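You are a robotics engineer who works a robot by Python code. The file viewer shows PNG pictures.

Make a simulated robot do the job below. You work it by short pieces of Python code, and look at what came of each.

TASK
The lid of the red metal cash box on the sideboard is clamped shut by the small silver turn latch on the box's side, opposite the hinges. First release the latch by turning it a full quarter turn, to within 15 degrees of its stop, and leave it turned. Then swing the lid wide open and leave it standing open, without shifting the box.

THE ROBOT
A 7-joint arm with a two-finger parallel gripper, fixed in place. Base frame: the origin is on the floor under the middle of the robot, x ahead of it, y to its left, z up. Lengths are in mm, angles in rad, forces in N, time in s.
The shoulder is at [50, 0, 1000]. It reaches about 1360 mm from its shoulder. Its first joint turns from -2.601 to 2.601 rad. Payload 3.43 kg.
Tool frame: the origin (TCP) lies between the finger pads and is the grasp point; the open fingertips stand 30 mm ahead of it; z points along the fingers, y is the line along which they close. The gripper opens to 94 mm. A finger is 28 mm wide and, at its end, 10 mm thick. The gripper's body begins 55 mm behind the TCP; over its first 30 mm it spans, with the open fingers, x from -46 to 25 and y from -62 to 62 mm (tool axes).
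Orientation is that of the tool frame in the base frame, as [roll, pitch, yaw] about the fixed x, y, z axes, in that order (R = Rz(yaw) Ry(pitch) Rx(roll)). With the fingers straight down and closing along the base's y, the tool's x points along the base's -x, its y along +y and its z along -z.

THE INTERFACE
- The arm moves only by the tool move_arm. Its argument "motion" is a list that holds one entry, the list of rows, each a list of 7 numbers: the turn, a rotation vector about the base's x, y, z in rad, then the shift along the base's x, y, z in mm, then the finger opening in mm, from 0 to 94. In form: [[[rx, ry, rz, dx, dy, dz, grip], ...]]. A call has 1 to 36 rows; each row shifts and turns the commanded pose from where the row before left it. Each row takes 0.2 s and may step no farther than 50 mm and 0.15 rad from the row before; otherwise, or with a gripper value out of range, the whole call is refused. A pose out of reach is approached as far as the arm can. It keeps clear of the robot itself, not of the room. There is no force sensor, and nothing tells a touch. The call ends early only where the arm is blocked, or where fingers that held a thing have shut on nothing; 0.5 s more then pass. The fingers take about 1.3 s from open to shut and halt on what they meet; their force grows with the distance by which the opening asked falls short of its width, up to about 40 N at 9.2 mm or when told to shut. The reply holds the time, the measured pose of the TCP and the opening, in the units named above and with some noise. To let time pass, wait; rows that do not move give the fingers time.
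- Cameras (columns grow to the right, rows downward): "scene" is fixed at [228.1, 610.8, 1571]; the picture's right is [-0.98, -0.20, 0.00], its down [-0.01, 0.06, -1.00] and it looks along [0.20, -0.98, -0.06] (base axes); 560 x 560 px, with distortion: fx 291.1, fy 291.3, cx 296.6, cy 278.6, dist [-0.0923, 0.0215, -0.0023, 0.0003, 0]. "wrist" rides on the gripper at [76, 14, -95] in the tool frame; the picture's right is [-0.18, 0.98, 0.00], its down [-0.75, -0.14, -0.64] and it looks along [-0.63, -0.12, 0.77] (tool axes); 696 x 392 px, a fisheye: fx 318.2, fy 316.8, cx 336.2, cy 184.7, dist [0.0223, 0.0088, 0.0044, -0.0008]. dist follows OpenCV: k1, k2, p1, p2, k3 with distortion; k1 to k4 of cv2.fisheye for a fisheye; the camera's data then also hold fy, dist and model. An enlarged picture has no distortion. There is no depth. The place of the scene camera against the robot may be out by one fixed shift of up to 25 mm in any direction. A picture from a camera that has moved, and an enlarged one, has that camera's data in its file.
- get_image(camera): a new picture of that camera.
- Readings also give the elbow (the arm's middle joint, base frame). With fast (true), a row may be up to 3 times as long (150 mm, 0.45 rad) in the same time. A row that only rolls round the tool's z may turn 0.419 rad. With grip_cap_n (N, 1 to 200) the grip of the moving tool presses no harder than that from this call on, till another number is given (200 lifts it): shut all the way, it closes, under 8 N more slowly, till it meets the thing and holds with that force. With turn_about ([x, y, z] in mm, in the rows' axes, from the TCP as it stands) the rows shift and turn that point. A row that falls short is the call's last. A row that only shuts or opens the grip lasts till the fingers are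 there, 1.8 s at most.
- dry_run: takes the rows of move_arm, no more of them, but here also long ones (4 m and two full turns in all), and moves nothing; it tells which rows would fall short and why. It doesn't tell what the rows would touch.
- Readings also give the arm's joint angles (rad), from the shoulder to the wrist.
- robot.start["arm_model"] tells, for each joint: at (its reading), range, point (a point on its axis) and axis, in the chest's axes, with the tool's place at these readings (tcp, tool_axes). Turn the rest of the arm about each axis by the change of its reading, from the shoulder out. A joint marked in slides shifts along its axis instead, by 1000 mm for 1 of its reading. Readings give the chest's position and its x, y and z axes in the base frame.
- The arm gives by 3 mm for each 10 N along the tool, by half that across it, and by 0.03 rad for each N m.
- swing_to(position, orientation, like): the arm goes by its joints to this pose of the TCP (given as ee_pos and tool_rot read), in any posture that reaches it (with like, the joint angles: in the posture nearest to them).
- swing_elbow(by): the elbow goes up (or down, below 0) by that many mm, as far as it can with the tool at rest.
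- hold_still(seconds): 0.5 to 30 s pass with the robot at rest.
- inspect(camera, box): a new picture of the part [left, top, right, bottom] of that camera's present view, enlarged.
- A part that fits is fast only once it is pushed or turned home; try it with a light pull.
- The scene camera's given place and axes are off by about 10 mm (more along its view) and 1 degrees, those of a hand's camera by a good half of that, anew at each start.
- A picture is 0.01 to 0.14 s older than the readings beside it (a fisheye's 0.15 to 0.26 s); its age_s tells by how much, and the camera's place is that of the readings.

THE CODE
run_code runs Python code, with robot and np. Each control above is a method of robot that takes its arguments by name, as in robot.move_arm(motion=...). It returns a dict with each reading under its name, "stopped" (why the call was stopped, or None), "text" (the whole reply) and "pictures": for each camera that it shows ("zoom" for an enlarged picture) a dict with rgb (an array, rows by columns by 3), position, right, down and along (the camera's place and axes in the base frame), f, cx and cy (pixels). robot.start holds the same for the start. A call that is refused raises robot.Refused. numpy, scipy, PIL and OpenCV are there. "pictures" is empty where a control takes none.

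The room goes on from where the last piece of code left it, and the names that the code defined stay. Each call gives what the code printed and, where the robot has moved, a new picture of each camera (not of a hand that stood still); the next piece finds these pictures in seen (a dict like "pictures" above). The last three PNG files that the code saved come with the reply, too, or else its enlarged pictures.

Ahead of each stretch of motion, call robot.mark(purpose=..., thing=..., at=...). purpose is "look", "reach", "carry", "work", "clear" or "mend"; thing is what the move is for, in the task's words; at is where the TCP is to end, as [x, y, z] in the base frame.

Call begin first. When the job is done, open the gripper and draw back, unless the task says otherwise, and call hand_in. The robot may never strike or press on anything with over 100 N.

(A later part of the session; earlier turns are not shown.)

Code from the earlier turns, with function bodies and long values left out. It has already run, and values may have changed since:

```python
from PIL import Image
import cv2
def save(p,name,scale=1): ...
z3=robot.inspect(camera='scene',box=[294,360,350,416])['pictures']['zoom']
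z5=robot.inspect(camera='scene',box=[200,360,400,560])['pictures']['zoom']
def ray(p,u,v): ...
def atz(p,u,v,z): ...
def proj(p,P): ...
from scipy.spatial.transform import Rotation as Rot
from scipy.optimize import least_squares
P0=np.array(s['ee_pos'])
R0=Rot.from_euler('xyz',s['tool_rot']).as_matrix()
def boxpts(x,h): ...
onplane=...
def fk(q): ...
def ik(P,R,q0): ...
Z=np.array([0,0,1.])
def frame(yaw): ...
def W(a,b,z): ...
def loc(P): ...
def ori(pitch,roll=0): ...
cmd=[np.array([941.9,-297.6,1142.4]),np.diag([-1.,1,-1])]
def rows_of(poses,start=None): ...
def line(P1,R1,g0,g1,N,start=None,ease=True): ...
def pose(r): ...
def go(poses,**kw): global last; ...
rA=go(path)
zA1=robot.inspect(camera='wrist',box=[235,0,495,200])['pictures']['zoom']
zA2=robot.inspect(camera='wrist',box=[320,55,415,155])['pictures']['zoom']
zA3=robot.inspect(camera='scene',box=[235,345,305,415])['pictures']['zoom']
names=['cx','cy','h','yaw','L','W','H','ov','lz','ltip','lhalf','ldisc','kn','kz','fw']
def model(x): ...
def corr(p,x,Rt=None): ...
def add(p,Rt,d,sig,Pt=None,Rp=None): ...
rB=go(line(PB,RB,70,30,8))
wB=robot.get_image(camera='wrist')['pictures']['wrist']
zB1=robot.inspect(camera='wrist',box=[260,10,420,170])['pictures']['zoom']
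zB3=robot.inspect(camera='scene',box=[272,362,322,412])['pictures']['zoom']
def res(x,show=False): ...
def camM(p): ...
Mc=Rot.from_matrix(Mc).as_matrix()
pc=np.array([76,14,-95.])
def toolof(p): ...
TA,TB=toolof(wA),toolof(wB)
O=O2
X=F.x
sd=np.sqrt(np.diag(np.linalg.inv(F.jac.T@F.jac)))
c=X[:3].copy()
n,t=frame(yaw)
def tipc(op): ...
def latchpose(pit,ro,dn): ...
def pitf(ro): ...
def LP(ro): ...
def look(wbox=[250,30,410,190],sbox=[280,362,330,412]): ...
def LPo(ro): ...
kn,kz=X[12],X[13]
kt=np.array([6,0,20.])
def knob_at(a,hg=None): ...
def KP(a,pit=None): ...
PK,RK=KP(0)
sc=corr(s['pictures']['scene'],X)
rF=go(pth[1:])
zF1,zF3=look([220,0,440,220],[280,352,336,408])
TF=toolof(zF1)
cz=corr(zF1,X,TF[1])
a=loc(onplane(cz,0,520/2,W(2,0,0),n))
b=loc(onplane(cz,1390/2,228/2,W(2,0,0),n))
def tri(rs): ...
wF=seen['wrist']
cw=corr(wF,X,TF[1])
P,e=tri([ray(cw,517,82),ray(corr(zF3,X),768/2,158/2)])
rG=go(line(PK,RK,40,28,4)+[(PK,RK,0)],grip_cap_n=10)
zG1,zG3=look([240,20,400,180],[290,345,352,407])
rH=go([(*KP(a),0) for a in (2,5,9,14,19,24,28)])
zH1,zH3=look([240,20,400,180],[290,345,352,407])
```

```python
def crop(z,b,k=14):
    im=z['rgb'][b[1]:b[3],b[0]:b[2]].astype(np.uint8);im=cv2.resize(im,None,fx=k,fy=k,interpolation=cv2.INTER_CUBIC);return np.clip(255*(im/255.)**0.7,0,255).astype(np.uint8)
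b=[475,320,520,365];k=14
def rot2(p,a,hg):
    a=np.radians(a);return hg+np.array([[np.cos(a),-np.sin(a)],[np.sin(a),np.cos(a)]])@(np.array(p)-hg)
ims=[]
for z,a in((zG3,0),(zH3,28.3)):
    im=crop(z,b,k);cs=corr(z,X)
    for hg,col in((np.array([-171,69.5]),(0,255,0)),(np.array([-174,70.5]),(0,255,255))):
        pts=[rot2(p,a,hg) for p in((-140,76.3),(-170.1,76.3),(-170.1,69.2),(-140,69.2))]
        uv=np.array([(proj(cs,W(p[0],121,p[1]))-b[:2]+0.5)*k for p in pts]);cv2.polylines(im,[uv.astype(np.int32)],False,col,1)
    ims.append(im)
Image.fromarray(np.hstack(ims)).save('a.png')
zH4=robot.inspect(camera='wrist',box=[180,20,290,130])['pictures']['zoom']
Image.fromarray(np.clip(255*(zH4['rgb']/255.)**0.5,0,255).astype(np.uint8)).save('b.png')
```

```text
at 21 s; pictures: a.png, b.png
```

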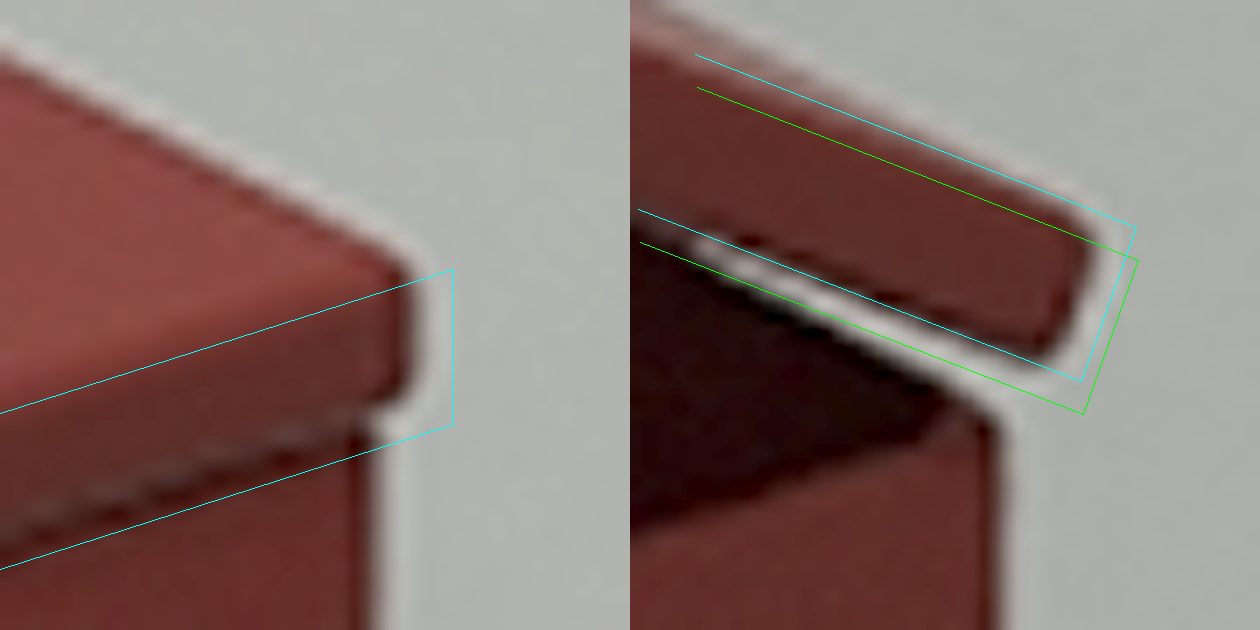

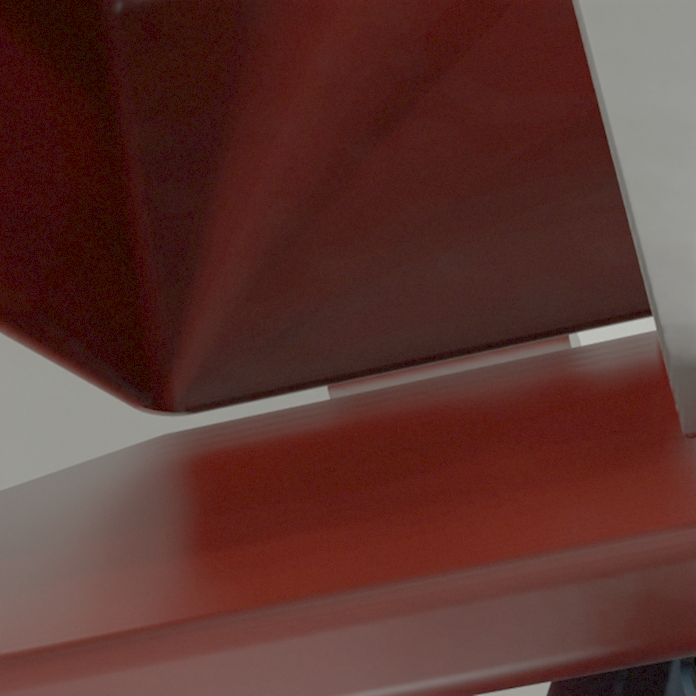

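```python
hinge=np.array([-173.,70.])
rI=go([(*KP(a),0) for a in (31,36,42,48,54,60,66,72,78,84,89,93,96)])
zI1,zI3=look([240,20,400,180],[280,300,390,410]);print(loc(toolof(zI1)[0]),loc(cmd[0]))
zI4=robot.inspect(camera='scene',box=[290,345,352,407])['pictures']['zoom'];save(zI4,'c.png',2)
```

```text
time: 24.4
ee_pos: [317.0, -1068.0, 1051.0]
tool_rot: [-3.14, -0.035, 0.776]
gripper_width: 17.9
joint angles: [1.332, 1.794, 0.295, 0.337, 0.028, -1.813, 1.038]
elbow: [289.1, -976.9, 1229.6]
joints allow a turn about the tool's z of: [1.92, -4.014]
chest position: [0.7, -0.8, 999.2]
chest axes: [[1.0, 0.0, -0.0001], [0.0, 1.0, 0.0002], [0.0001, -0.0002, 1.0]]
stopped None err [ 1.331 -0.443  1.861] rot err (tool) [0.001 0.    0.004]
[-215.186   -0.161  230.511] [-215.499    0.     229.045]
at 24 s; pictures: scene, wrist, a.png, b.png, c.png
```

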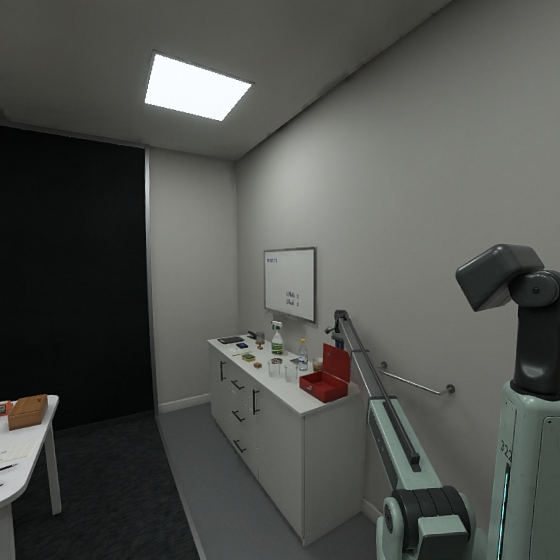

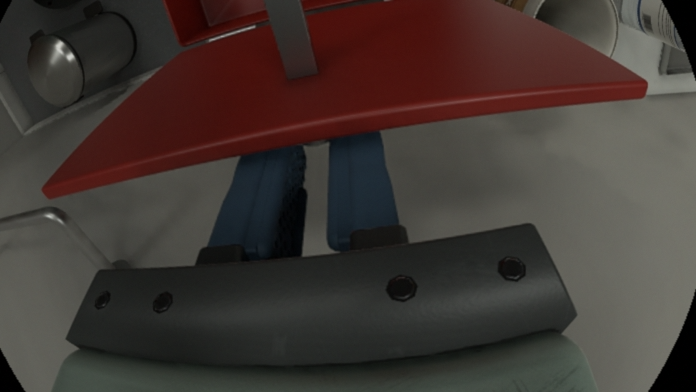

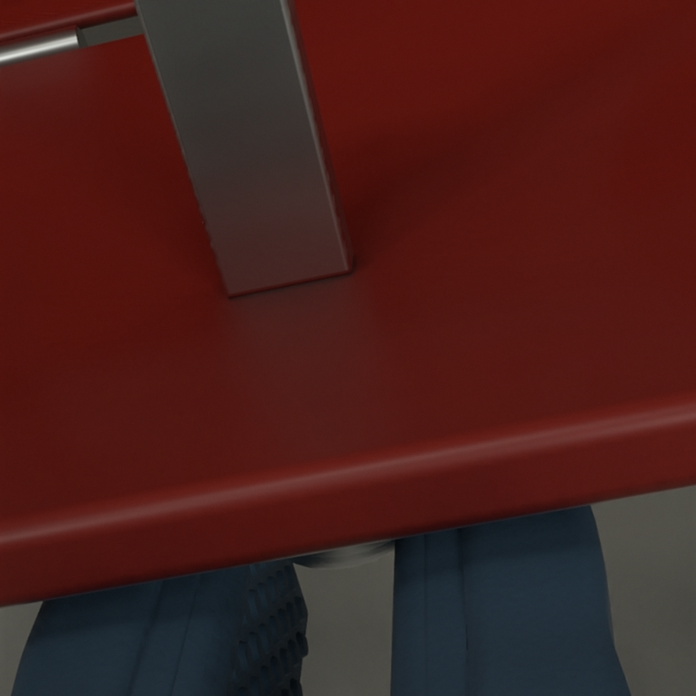

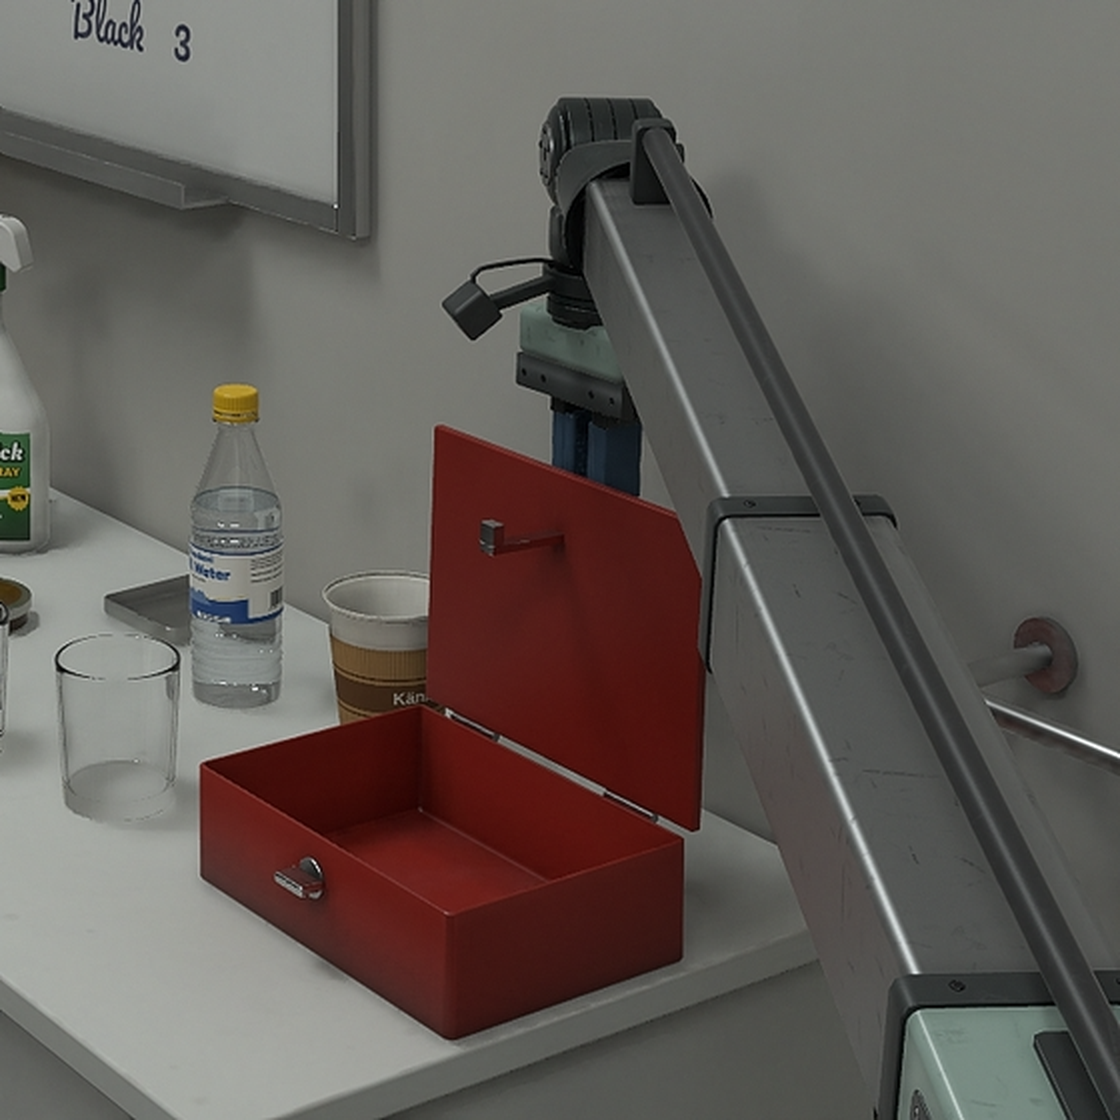

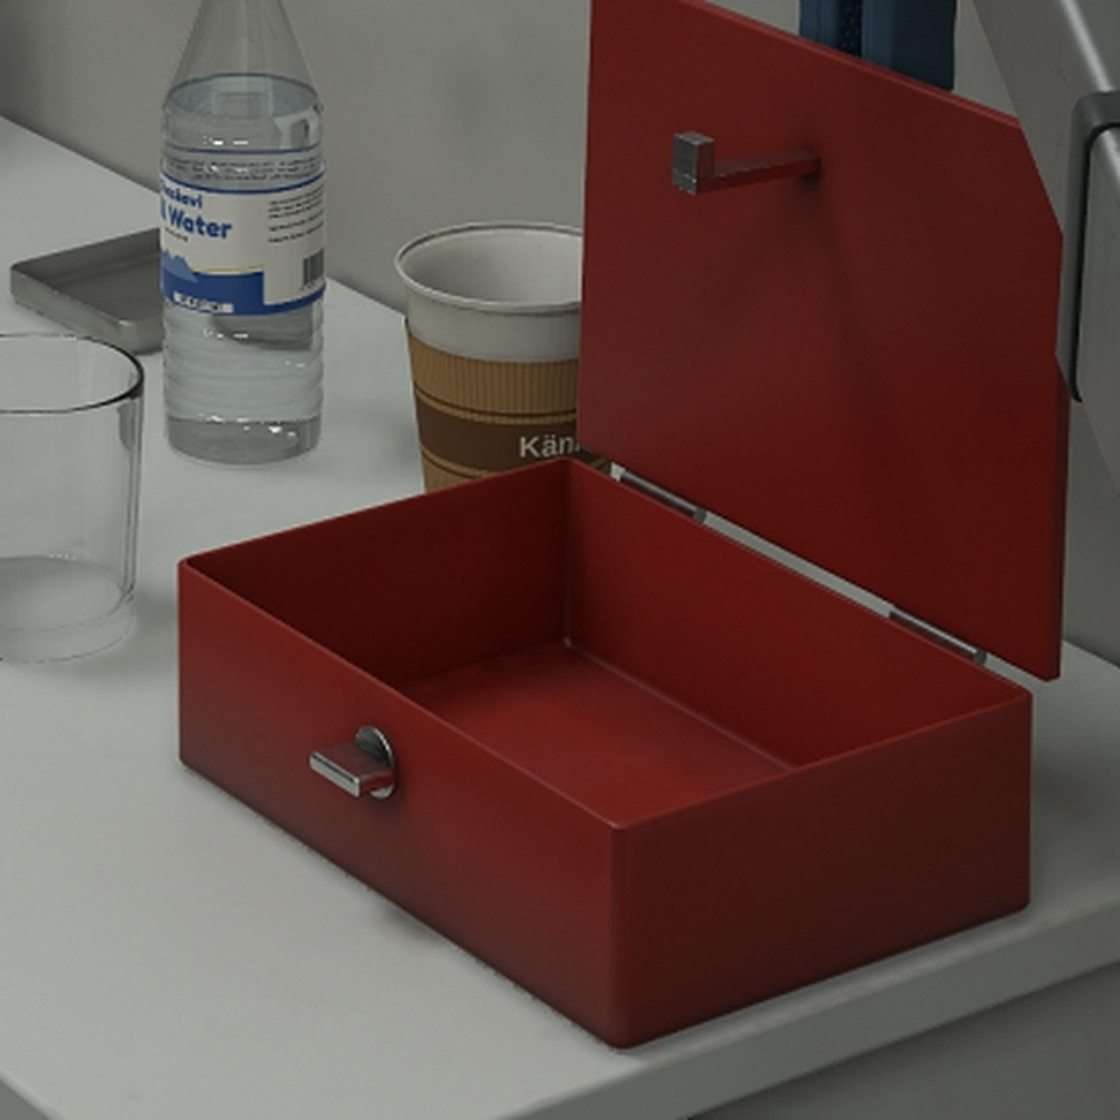

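```python
cs=corr(zI4,X)
def tab(u,v):return loc(atz(cs,(u-.5)/2,(v-.5)/2,c[2]))
print('bl before',tab(150,768),'now',tab(180,759));print('bbr before',tab(1002,914),'now',tab(1030,905));print('br now',tab(622,1050),'start',loc(atz(corr(z3,X),572/2,872/2,c[2])))
cs3=corr(zI3,X)
a=loc(onplane(cs3,436/2,426/2,W(0,-121,0),t));b=loc(onplane(cs3,427/2,698/2,W(0,-121,0),t));print(a,b,np.degrees(np.arctan2(a[2]-b[2],a[0]-b[0])))
a=loc(onplane(cs,591/2,2/2,W(0,-121,0),t));b=loc(onplane(cs,578/2,445/2,W(0,-121,0),t));print(a,b,np.degrees(np.arctan2(a[2]-b[2],a[0]-b[0])))
print('hinge',loc(onplane(cs,982/2,657/2,W(0,85,0),t)),loc(atz(cs,982/2,657/2,c[2]+70)))
TI=toolof(zI1);cw=corr(seen['wrist'],X,TI[1])
print('lid corners by wrist',loc(onplane(cw,43,187,W(0,121,0),t)),loc(onplane(cw,647,81,W(0,-121,0),t)),loc(onplane(cw,183,51,W(0,121,0),t)))
print('knob',loc(TI[0]+TI[1]@kt))
save(seen['wrist'],'a.png',2)
```

```text
bl before [  -1.522 -120.568    0.   ] now [ -13.778 -120.724    0.   ]
bbr before [-166.963  118.699    0.   ] now [-178.504  119.089    0.   ]
br now [-13.108 120.336   0.   ] start [ -1.745 119.495   0.   ]
[-194.036 -121.     243.634] [-185.923 -121.      71.15 ] 92.69323631014014
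[-191.976 -121.     231.078] [-185.229 -121.      71.692] 92.42404716202118
hinge [-189.558   85.      65.629] [-182.53    92.684   70.   ]
lid corners by wrist [-186.244  121.     245.634] [-186.024 -121.     247.12 ] [-180.114  121.      67.448]
knob [-208.511   -0.157  210.726]
at 24 s; pictures: a.png
```

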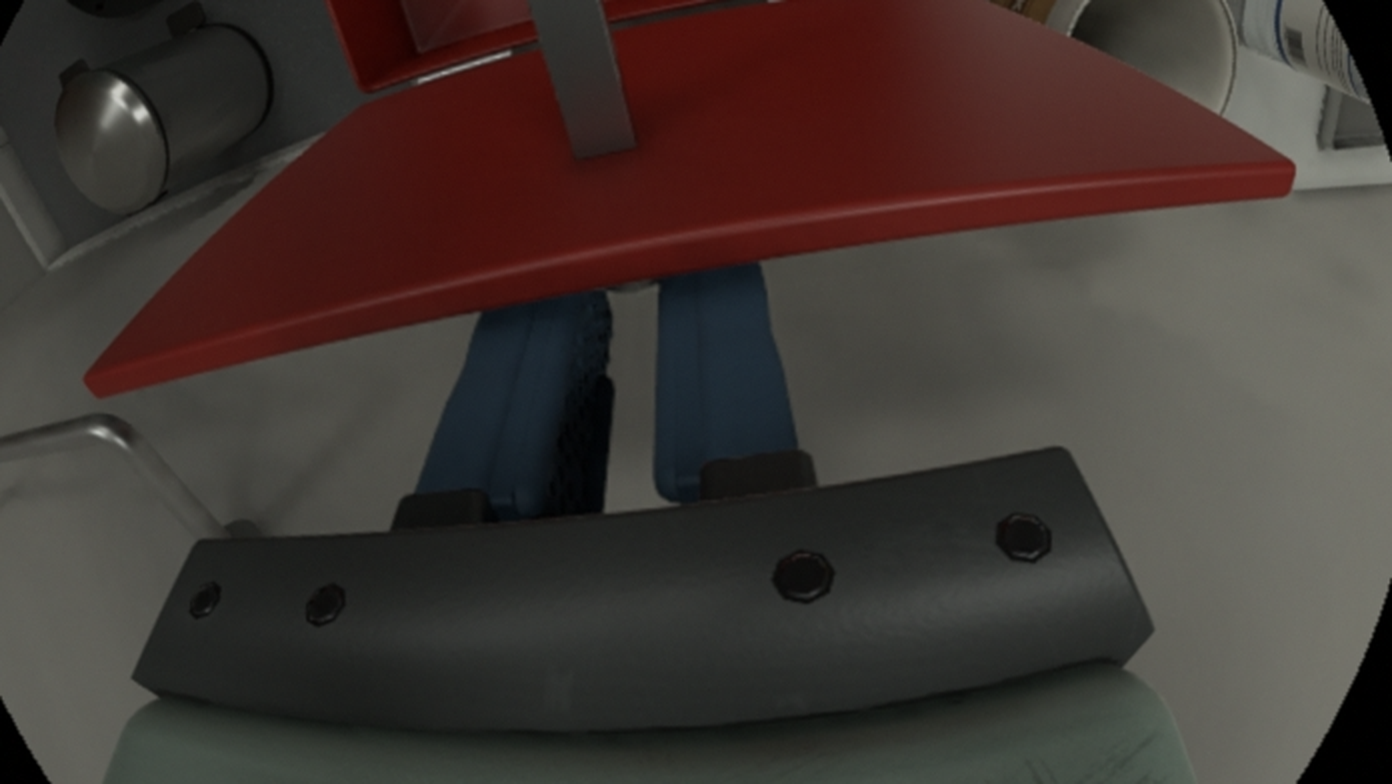

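```python
P1=cmd[0]+n*11.7+Z*1.0;R1=cmd[1].copy();Ps=cmd[0].copy()
robot.mark(purpose='mend',thing='red metal cash box',at=[float(a) for a in P1])
rJ=go([(Ps+n*11.7*u+Z*min(1,u*4),R1,0) for u in(0.15,0.45,0.75,1)])
def state():
    z=robot.inspect(camera='scene',box=[290,345,352,407])['pictures']['zoom'];save(z,'c.png',2);cs=corr(z,X)
    def shift(ref,b):
        k=8;up=lambda im:cv2.resize(im.astype(np.float32),None,fx=k,fy=k,interpolation=cv2.INTER_CUBIC)
        m=26;T=up(ref['rgb'][b[1]:b[3],b[0]:b[2]]);S=up(z['rgb'][b[1]-m:b[3]+m,b[0]-m:b[2]+m])
        r=cv2.matchTemplate(S,T,cv2.TM_CCOEFF_NORMED);_,v,_,l=cv2.minMaxLoc(r);d=np.array(l)/k-m
        u0=np.array([(b[0]+b[2])/2,(b[1]+b[3])/2]);return (loc(atz(cs,*(u0+d),c[2]))-loc(atz(cs,*u0,c[2])))[:2],round(v,2)
    print('front-left foot',shift(zH3,[63,370,90,396]),'back-right foot',shift(zG3,[486,444,510,468]))
    im=z['rgb'].astype(float);red=im[...,0]-im[...,1];pts=[]
    for v in range(25,108,4):
        row=red[v,230:380];th=0.5*np.median(row[row>25]);i=np.argmax(row>th);u=230+i-1+(th-row[i-1])/(row[i]-row[i-1]);pts.append(loc(onplane(cs,u,v,W(0,-121,0),t)))
    pts=np.array(pts);k_=np.polyfit(pts[:,2],pts[:,0],1);print('lid angle',90-np.degrees(np.arctan(k_[0])),'n at z200',np.polyval(k_,200))
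    w=robot.inspect(camera='wrist',box=[240,20,400,180])['pictures']['zoom'];save(w,'a.png');print('tcp',loc(toolof(w)[0]),'cmd',loc(cmd[0]));return z,w
zJ,wJ=state()
```

```text
time: 25.6
ee_pos: [323.6, -1061.0, 1051.6]
tool_rot: [-3.138, -0.033, 0.776]
gripper_width: 17.7
joint angles: [1.323, 1.796, 0.293, 0.335, 0.026, -1.815, 1.049]
elbow: [296.4, -968.6, 1227.2]
joints allow a turn about the tool's z of: [1.92, -4.014]
chest position: [0.6, -0.7, 999.2]
chest axes: [[1.0, 0.0, 0.0], [0.0, 1.0, 0.0001], [0.0, -0.0001, 1.0]]
stopped None err [-0.388 -1.67   1.461] rot err (tool) [ 0.003 -0.002  0.004]
front-left foot (array([-12.017,   0.379]), 1.0) back-right foot (array([-11.258,   0.808]), 0.99)
lid angle 88.37810919045157 n at z200 -179.9803204686539
tcp [-204.295   -0.077  232.819] cmd [-203.799    0.     230.045]
at 26 s; pictures: scene, wrist, c.png, a.png
```

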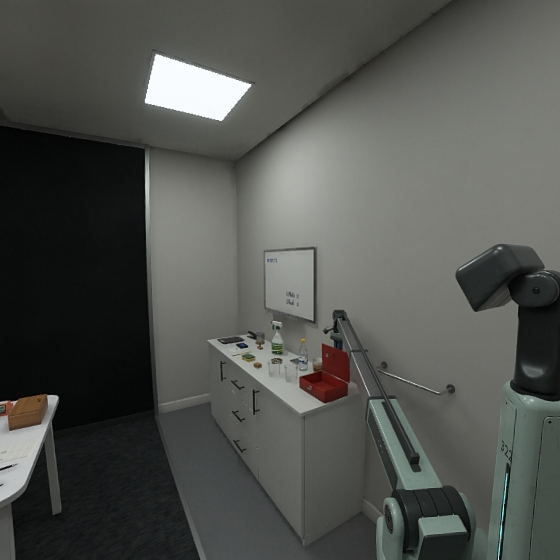

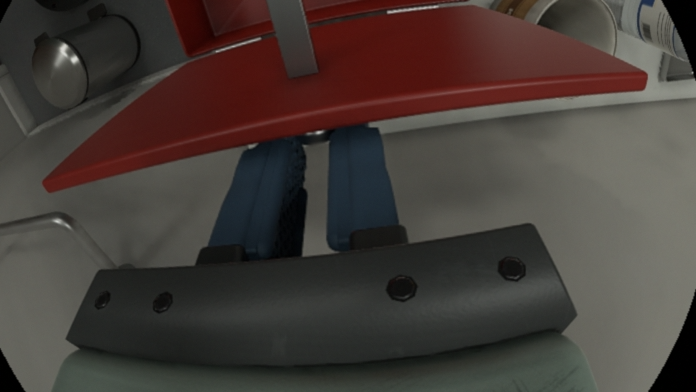

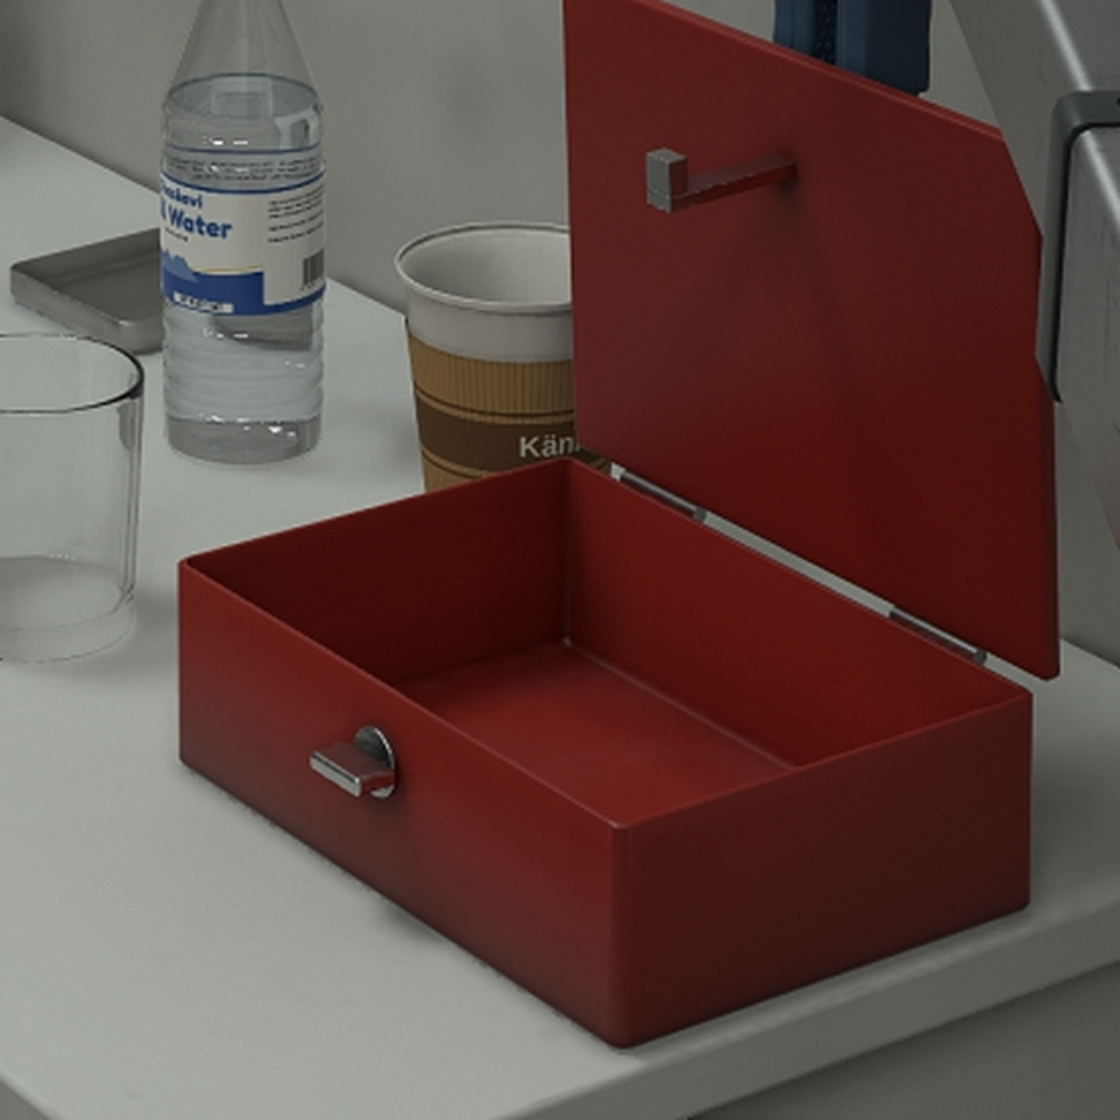

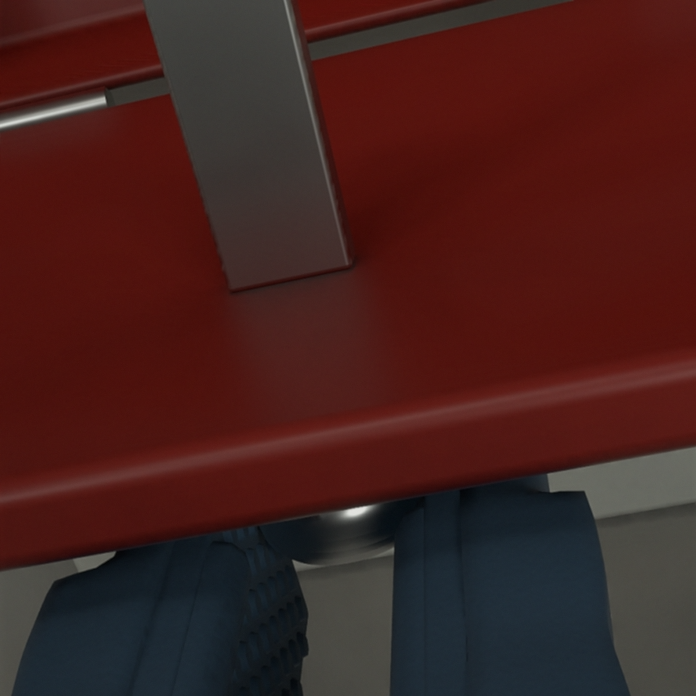

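```python
def gam(z,name,sc_=2,g_=0.6):
    im=cv2.resize(z['rgb'].astype(np.uint8),None,fx=sc_,fy=sc_,interpolation=cv2.INTER_CUBIC);im=np.clip(255*(im/255.)**g_,0,255).astype(np.uint8)
    if name:Image.fromarray(im).save(name)
    return im
wJ0=robot.get_image(camera='wrist')['pictures']['wrist'];TJ=toolof(wJ0)
y1=robot.inspect(camera='wrist',box=[160,0,480,160])['pictures']['zoom']
y2=robot.inspect(camera='scene',box=[314,320,366,390])['pictures']['zoom']
gam(y1,'a.png');gam(wJ0,'c.png')
im=gam(y2,None);cs=corr(y2,X)
cw=corr(wJ0,X,TJ[1])
for uv in((102,300),(162,302),(402,288),(512,269)):
    P=onplane(cw,*uv,TJ[0]+TJ[1]@[23.5,0,0],TJ[1][:,0]);print('screw',TJ[1].T@(P-TJ[0]),proj(cs,P)*2+.5)
    cv2.circle(im,tuple(int(round(a)) for a in proj(cs,P)*2+.5),2,(0,255,0),-1)
    print('   in B',proj(corr(zB3,X),TB[0]+TB[1]@(TJ[1].T@(P-TJ[0])))*2+.5)
Image.fromarray(im).save('b.png')
```

```text
screw [ 23.5   -45.623 -65.743] [552.834 320.529]
   in B [270.303 431.831]
screw [ 23.5  -25.95 -65.76] [517.324 308.803]
   in B [310.359 459.304]
screw [ 23.5    22.117 -66.119] [433.484 280.279]
   in B [410.836 529.069]
screw [ 23.5    41.69  -66.339] [400.478 268.856]
   in B [453.059 558.591]
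at 26 s; pictures: a.png, c.png, b.png
```

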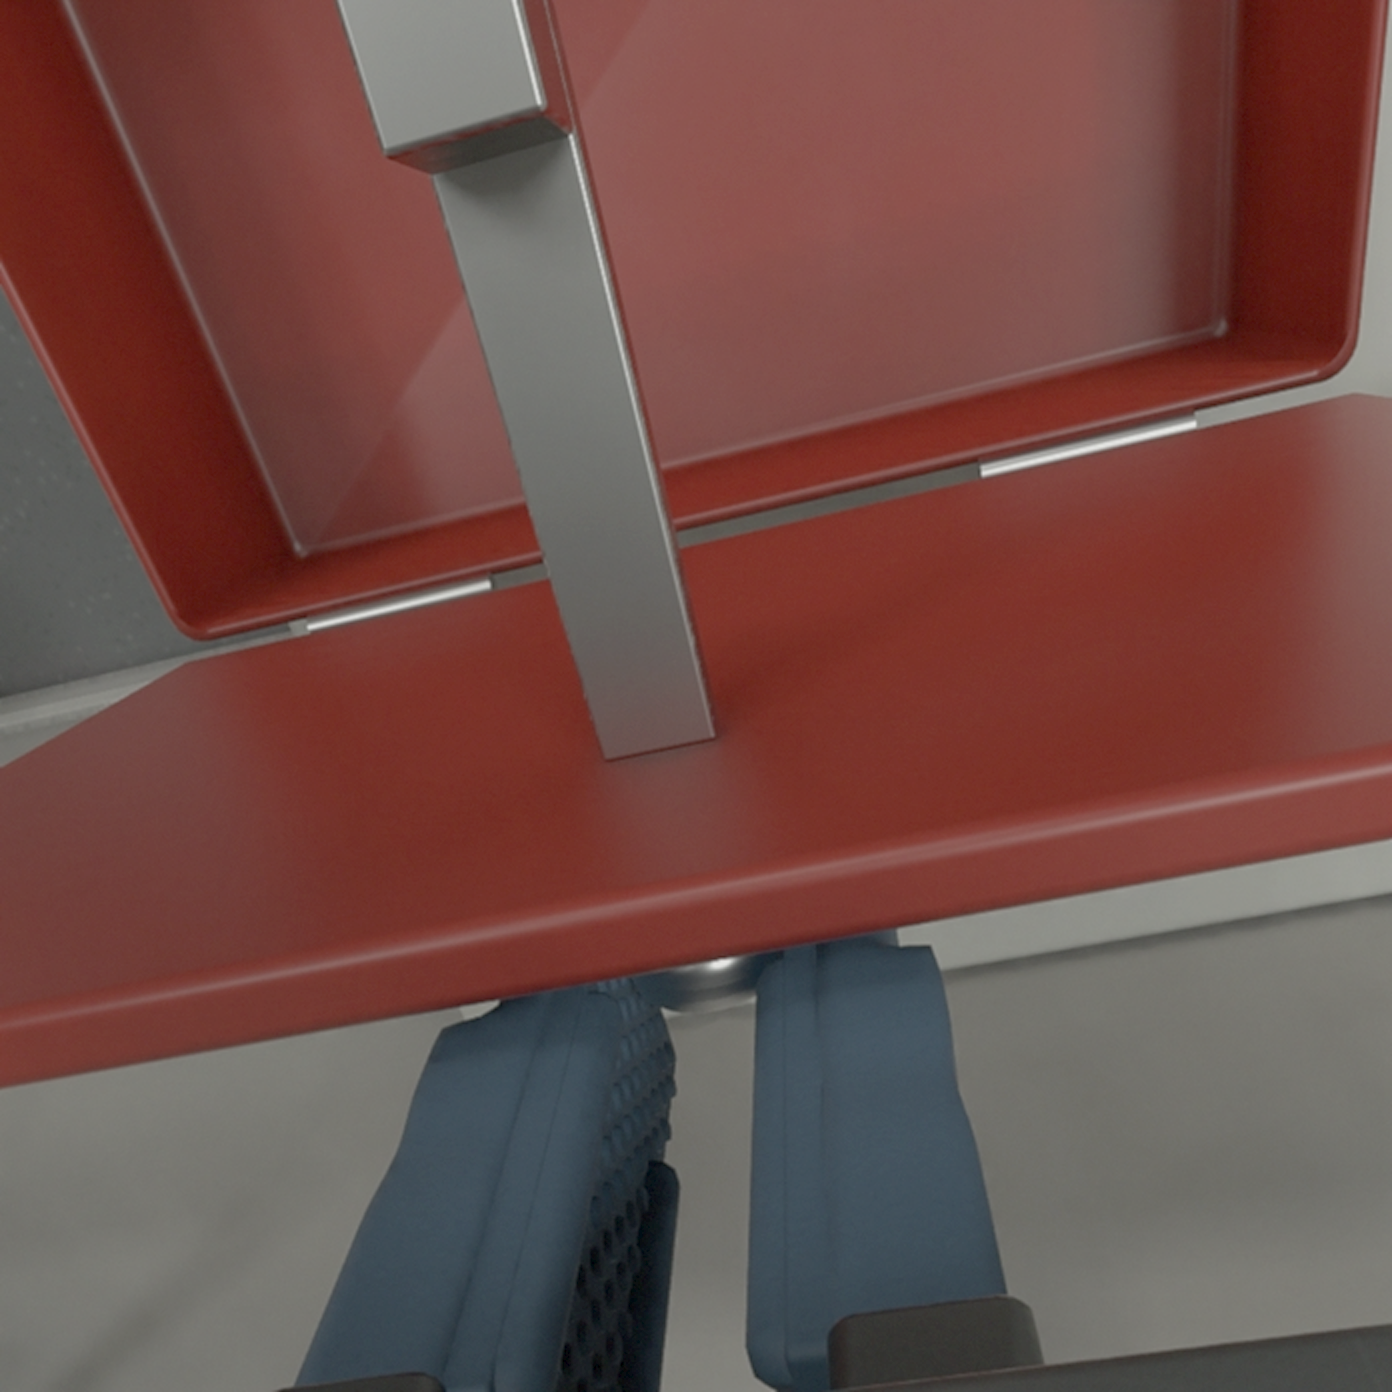

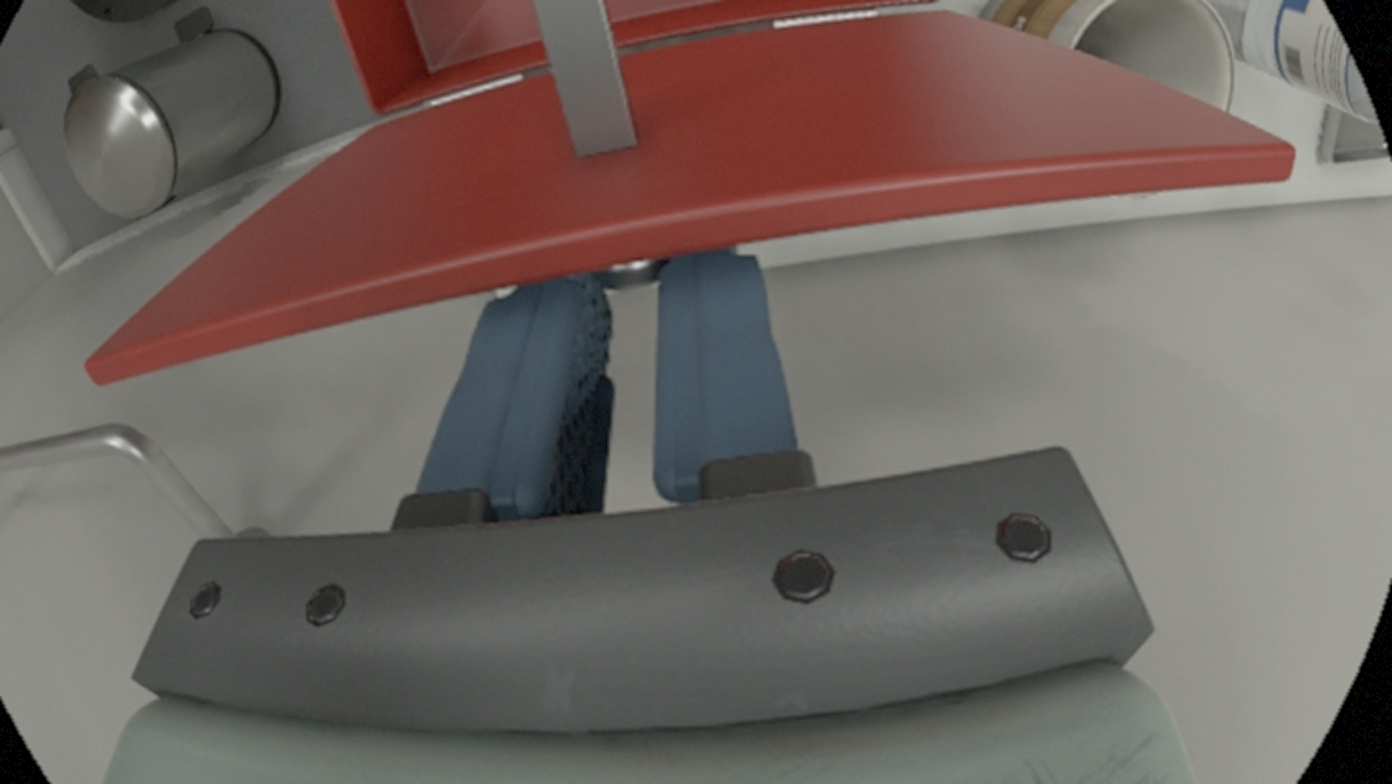

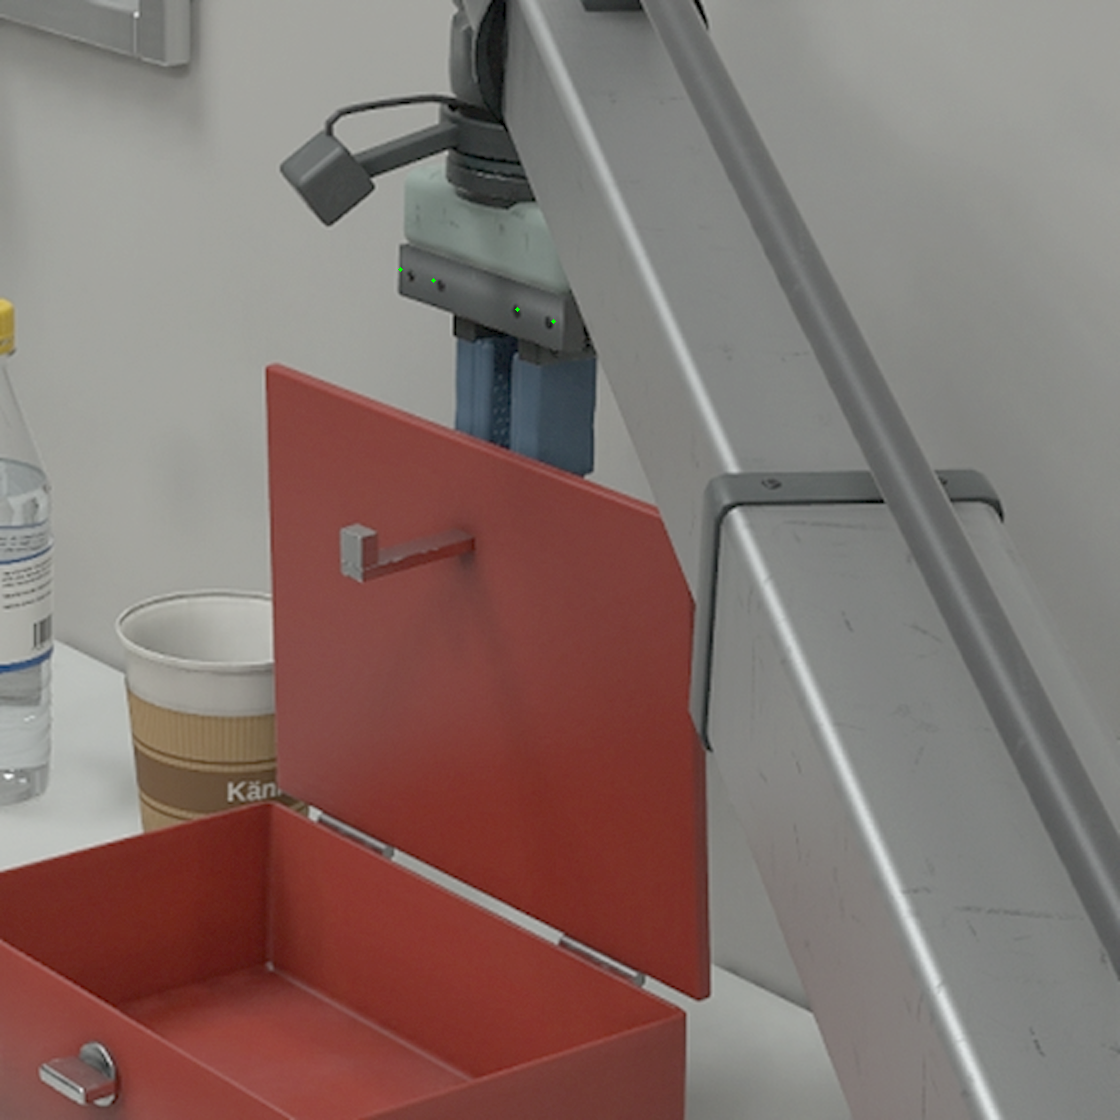

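```python
Xold=X.copy()
ex=dict(sx=24,sy1=22,sy2=40,sz=-66,dn=-11.7,dt=0.5,aJ=88.4,hn=-173,hz=70,lt=7.5,k1=48,k2=95,aH=28,bz=68.5,wall=2.)
views=dict(S=(P0,R0),A=TA,B=TB,F=TF,J=TJ)
def unpack(y):
    e=dict(zip(ex,y[29:29+len(ex)]));vv=y[29+len(ex):].reshape(-1,6);V={}
    for (k_,(P,R)),v in zip(views.items(),vv):V[k_]=(P+v[:3],Rot.from_rotvec(v[3:]).as_matrix()@R)
    return e,V
def pts_all(y):
    e,V=unpack(y);m=model(y);d=dict(zip(names,y));n_,t_=frame(d['yaw']);w=lambda a,b,z:y[:3]+n_*a+t_*b+Z*z
    wj=lambda a,b,z:w(a+e['dn'],b+e['dt'],z);hg=np.array([e['hn'],e['hz']]);L=d['L']/2;ov=d['ov'];Wd=d['W'];H=d['H']
    def lid(a,b,z):p=rot2((a,z),e['aJ'],hg);return wj(p[0],b,p[1])
    for sg,nm in((-1,'l'),(1,'r')):
        m['uf'+nm]=lid(ov,sg*(L+ov),H-e['lt']);m['tf'+nm]=lid(ov,sg*(L+ov),H);m['ub'+nm]=lid(-Wd-ov,sg*(L+ov),H-e['lt']);m['ob'+nm]=lid(-Wd-ov,sg*(L+ov),H)
        m['k1'+nm]=wj(e['hn'],sg*e['k1'],e['hz']);m['k2'+nm]=wj(e['hn'],sg*e['k2'],e['hz']);m['rim'+nm]=wj(-Wd,sg*L,e['bz']);m['in'+nm]=wj(-Wd+e['wall'],sg*(L-e['wall']),e['wall'])
        m['jb'+nm]=wj(0,sg*L,0);m['jf'+nm]=wj(0,sg*L,e['bz'])
    m['jbbr']=wj(-Wd,L,0)
    return m,e,V
OB=[]
for p,Rt,k_,uv,sig,Pt,Rp in O:
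    vw='A' if any(p is a for a in(zA1,zA2,zA3)) else 'B' if any(p is a for a in(wB,zB1,zB3)) else 'S'
    OB.append((p,Rt is not None,vw,k_,uv,sig))
def add2(p,isw,vw,d,sig):
    for k_,uv in d.items():OB.append((p,isw,vw,k_,(np.array(uv)-0.5)/2,sig))
add2(y1,True,'J',dict(k2r=(307,627),k1r=(492,583),k1l=(980,471),k2l=(1196,420),ubr=(183,662),ubl=(1360,393),rimr=(184,645),riml=(1354,374),inr=(301,553),inl=(1223,330)),1.5)
add2(wJ0,True,'J',dict(ufr=(82,364),tfr=(99,386),ufl=(1296,146),tfl=(1291,181),s0=(205,599),s1=(325,604),s2=(804,576),s3=(1024,537)),0.8)
add2(y2,False,'J',dict(s0=(549,322),s1=(517,311),s2=(441,285),s3=(410,275),ufl=(265,366),ubl=(276,788),ubr=(698,1001),obr=(711,996),k2r=(641,980),k1r=(561,939),k1l=(390,852),k2l=(320,817),inl=(270,967),rimr=(688,1011),riml=(272,800)),1.2)
add2(zB3,False,'B',dict(s0=(290,437),s1=(326,463),s2=(419,527),s3=(458,555)),1.2)
add2(zJ,False,'J',dict(jbl=(178,759),jbr=(622,1052),jbbr=(1032,905),jfl=(176,561),jfr=(620,830)),1.5)
add2(wF,True,'F',dict(tr=(162,270),tl=(1182,78)),1.0)
add2(zF1,True,'F',dict(kh=(648,703),kb=(618,530)),2.5)
def camof(p,isw,vw,y,V):
    if not isw:return corr(p,y)
    P,R=V[vw];q=dict(p);q['position']=P+R@(pc+y[21:24]);M=R@Rot.from_rotvec(y[24:27]).as_matrix()@Mc;q['right'],q['down'],q['along']=M.T;return q
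def res2(y,show=False):
    m,e,V=pts_all(y);r=[];cache={}
    scr=dict(s0=-e['sy2'],s1=-e['sy1'],s2=e['sy1'],s3=e['sy2'])
    for p,isw,vw,k_,uv,sig in OB:
        Pt,Rp=V[vw]
        if k_ in scr:P=Pt+Rp@[e['sx'],scr[k_],e['sz']]
        elif isinstance(k_,str):P=m[k_]
        else:P=Pt+Rp@np.array([k_[0]*y[14],k_[1]+np.sign(k_[1])*y[27],k_[2]+y[28]])
        if id(p) not in cache:cache[id(p)]=camof(p,isw,vw,y,V)
        er=proj(cache[id(p)],P)-uv;r+=list(er/sig)
        if show and np.abs(er/sig).max()>1.6:print(vw,isw,k_,er)
    vv=y[29+len(ex):].reshape(-1,6)
    return np.r_[r,y[15:18]/15,y[18:21]/0.015,y[21:24]/5,y[24:27]/0.01,(y[27]-0.5)/0.5,y[28]/1.0,(vv[:,:3]/0.6).ravel(),(vv[:,3:]/0.002).ravel()]
F2=least_squares(res2,np.r_[X,list(ex.values()),np.zeros(30)],x_scale='jac');Y=F2.x;sd=np.sqrt(np.diag(np.linalg.inv(F2.jac.T@F2.jac)))
print([(a,round(b,2),round(e,2)) for a,b,e in zip(names,Y.tolist(),sd.tolist())]);print(Y[15:29]);print([(a,round(b,2),round(e,2)) for a,b,e in zip(ex,Y[29:].tolist(),sd[29:].tolist())])
print(Y[29+len(ex):].reshape(-1,6));print('rms',np.sqrt(np.mean(F2.fun**2)),'origin shift',loc(Y[:3]));res2(Y,True);
```

```text
Traceback (most recent call last):
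  File "code28", line 47, in <module>
    F2=least_squares(res2,np.r_[X,list(ex.values()),np.zeros(30)],x_scale='jac');Y=F2.x;sd=np.sqrt(np.diag(np.linalg.inv(F2.jac.T@F2.jac)))
                                                                                                           ~~~~~~~~~~~~~^^^^^^^^^^^^^^^^^
numpy.linalg.LinAlgError: Singular matrix
at 26 s; pictures: none, as the robot has not moved
```

```python
sd=np.sqrt(np.diag(np.linalg.inv(F2.jac.T@F2.jac+1e-6*np.eye(len(Y)))))
print([(a,round(b,3),round(e,2)) for a,b,e in zip(names,Y.tolist(),sd.tolist())]);print(Y[15:29]);print([(a,round(b,2),round(e,2)) for a,b,e in zip(ex,Y[29:].tolist(),sd[29:].tolist())])
print(Y[29+len(ex):].reshape(-1,6));print('rms',np.sqrt(np.mean(F2.fun**2)),'origin shift',loc(Y[:3]));res2(Y,True);
```

```text
[('cx', 470.08, 0.48), ('cy', -915.749, 0.52), ('h', 821.042, 0.55), ('yaw', 0.785, 0.0), ('L', 235.717, 0.54), ('W', 168.052, 0.47), ('H', 75.925, 0.35), ('ov', 1.886, 0.2), ('lz', 44.451, 0.48), ('ltip', 18.925, 0.54), ('lhalf', 12.859, 0.2), ('ldisc', 2.532, 0.73), ('kn', -30.061, 0.5), ('kz', 90.08, 0.43), ('fw', 13.871, 0.19)]
[-4.601  7.815 -2.017  0.004 -0.005 -0.001 -8.215  6.255  5.315  0.002
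 -0.01   0.01   0.637 -0.858]
[('sx', 24.21, 0.36), ('sy1', 21.94, 0.21), ('sy2', 39.92, 0.34), ('sz', -64.58, 0.57), ('dn', -10.84, 0.56), ('dt', 1.4, 0.61), ('aJ', 88.19, 0.17), ('hn', -171.35, 0.45), ('hz', 70.04, 0.42), ('lt', 5.87, 0.29), ('k1', 49.77, 0.39), ('k2', 91.04, 0.41), ('aH', 183027.95, 1000.0), ('bz', 69.44, 0.55), ('wall', 3.41, 0.54)]
[[ 0.05  -0.212  0.502  0.    -0.     0.   ]
 [-0.217  0.531 -0.749  0.001 -0.001 -0.002]
 [ 0.94   1.039  1.177 -0.002  0.001  0.001]
 [-0.55  -0.913  0.126 -0.001 -0.    -0.   ]
 [-0.216 -0.458 -1.052 -0.001  0.     0.001]]
rms 0.8004657188101791 origin shift [ 1.038 -0.633  0.948]
S False tbl [-2.859 -0.521]
A True kb [1.52  4.028]
B True bl [-1.921  1.436]
B True br [2.025 0.538]
B True tl [-1.454 -0.554]
B True tr [ 1.591 -0.978]
B True wt [-4.217 -0.677]
J True rimr [ 1.539 -2.639]
J True riml [-3.192 -2.601]
J False jfr [-1.011 -2.865]
at 26 s; pictures: none, as the robot has not moved
```

```python
X=Y[:29].copy();c=X[:3].copy();yaw=X[3];n,t=frame(yaw);kn,kz=X[12],X[13]
e,V=unpack(Y);hinge=np.array([e['hn'],e['hz']])
k_=knob_at(e['aJ']);K=W(k_[0]+e['dn'],e['dt'],k_[1]);PJ,RJ=V['J']
print('knob',loc(K),'in tool (fit)',RJ.T@(K-PJ),'in cmd tool',cmd[1].T@(K-cmd[0]),'tcp',loc(PJ),'cmd',loc(cmd[0]))
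K0=W(kn,0,kz);PG,RG=pose(rG);PG=(PG+toolof(zG1)[0])/2;print('at grasp',RG.T@(K0-PG),'cmd',RK.T@(K0-PK))
for r_,nm in((rA,'A'),(rB,'B'),(rF,'F'),(rG,'G'),(rH,'H'),(rI,'I'),(rJ,'J')):print(nm,'fk-meas',fk(np.array(r_['joint angles']))[0]-r_['ee_pos'])
cw=camof(wJ0,True,'J',Y,V);print('table back edge',loc(atz(cw,760/2,266/2,c[2])),loc(atz(cw,1000/2,234/2,c[2])))
print('wall',loc(tri([ray(camof(wF,True,'F',Y,V),207,158),ray(corr(z5,X),981/2,29/2)])[0]))
zJ2,wJ2=state()
```

```text
knob [-197.769    1.4    211.882] in tool (fit) [ 7.43  -0.024 19.182] in cmd tool [ 6.458  0.21  17.451] tcp [-205.804    1.398  230.819] cmd [-204.831    1.645  229.097]
at grasp [ 5.711  0.404 17.954] cmd [ 6.614  0.781 18.381]
A fk-meas [-1.29  -0.091  0.039]
B fk-meas [ 0.964  1.212 -0.107]
F fk-meas [-0.226 -0.262  1.154]
G fk-meas [-0.439  0.685  0.283]
H fk-meas [-0.378 -2.121 -1.436]
I fk-meas [-1.576  0.449 -0.352]
J fk-meas [-0.037  0.051  0.352]
table back edge [-328.693  -30.047    0.   ] [-330.156 -179.082    0.   ]
wall [-334.11   239.431  171.861]
front-left foot (array([-11.966,   0.457]), 1.0) back-right foot (array([-11.237,   0.88 ]), 0.99)
lid angle 88.07681483715261 n at z200 -180.4913621317826
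tcp [-205.328    1.57   231.871] cmd [-204.831    1.645  229.097]
at 26 s; pictures: c.png, a.png
```

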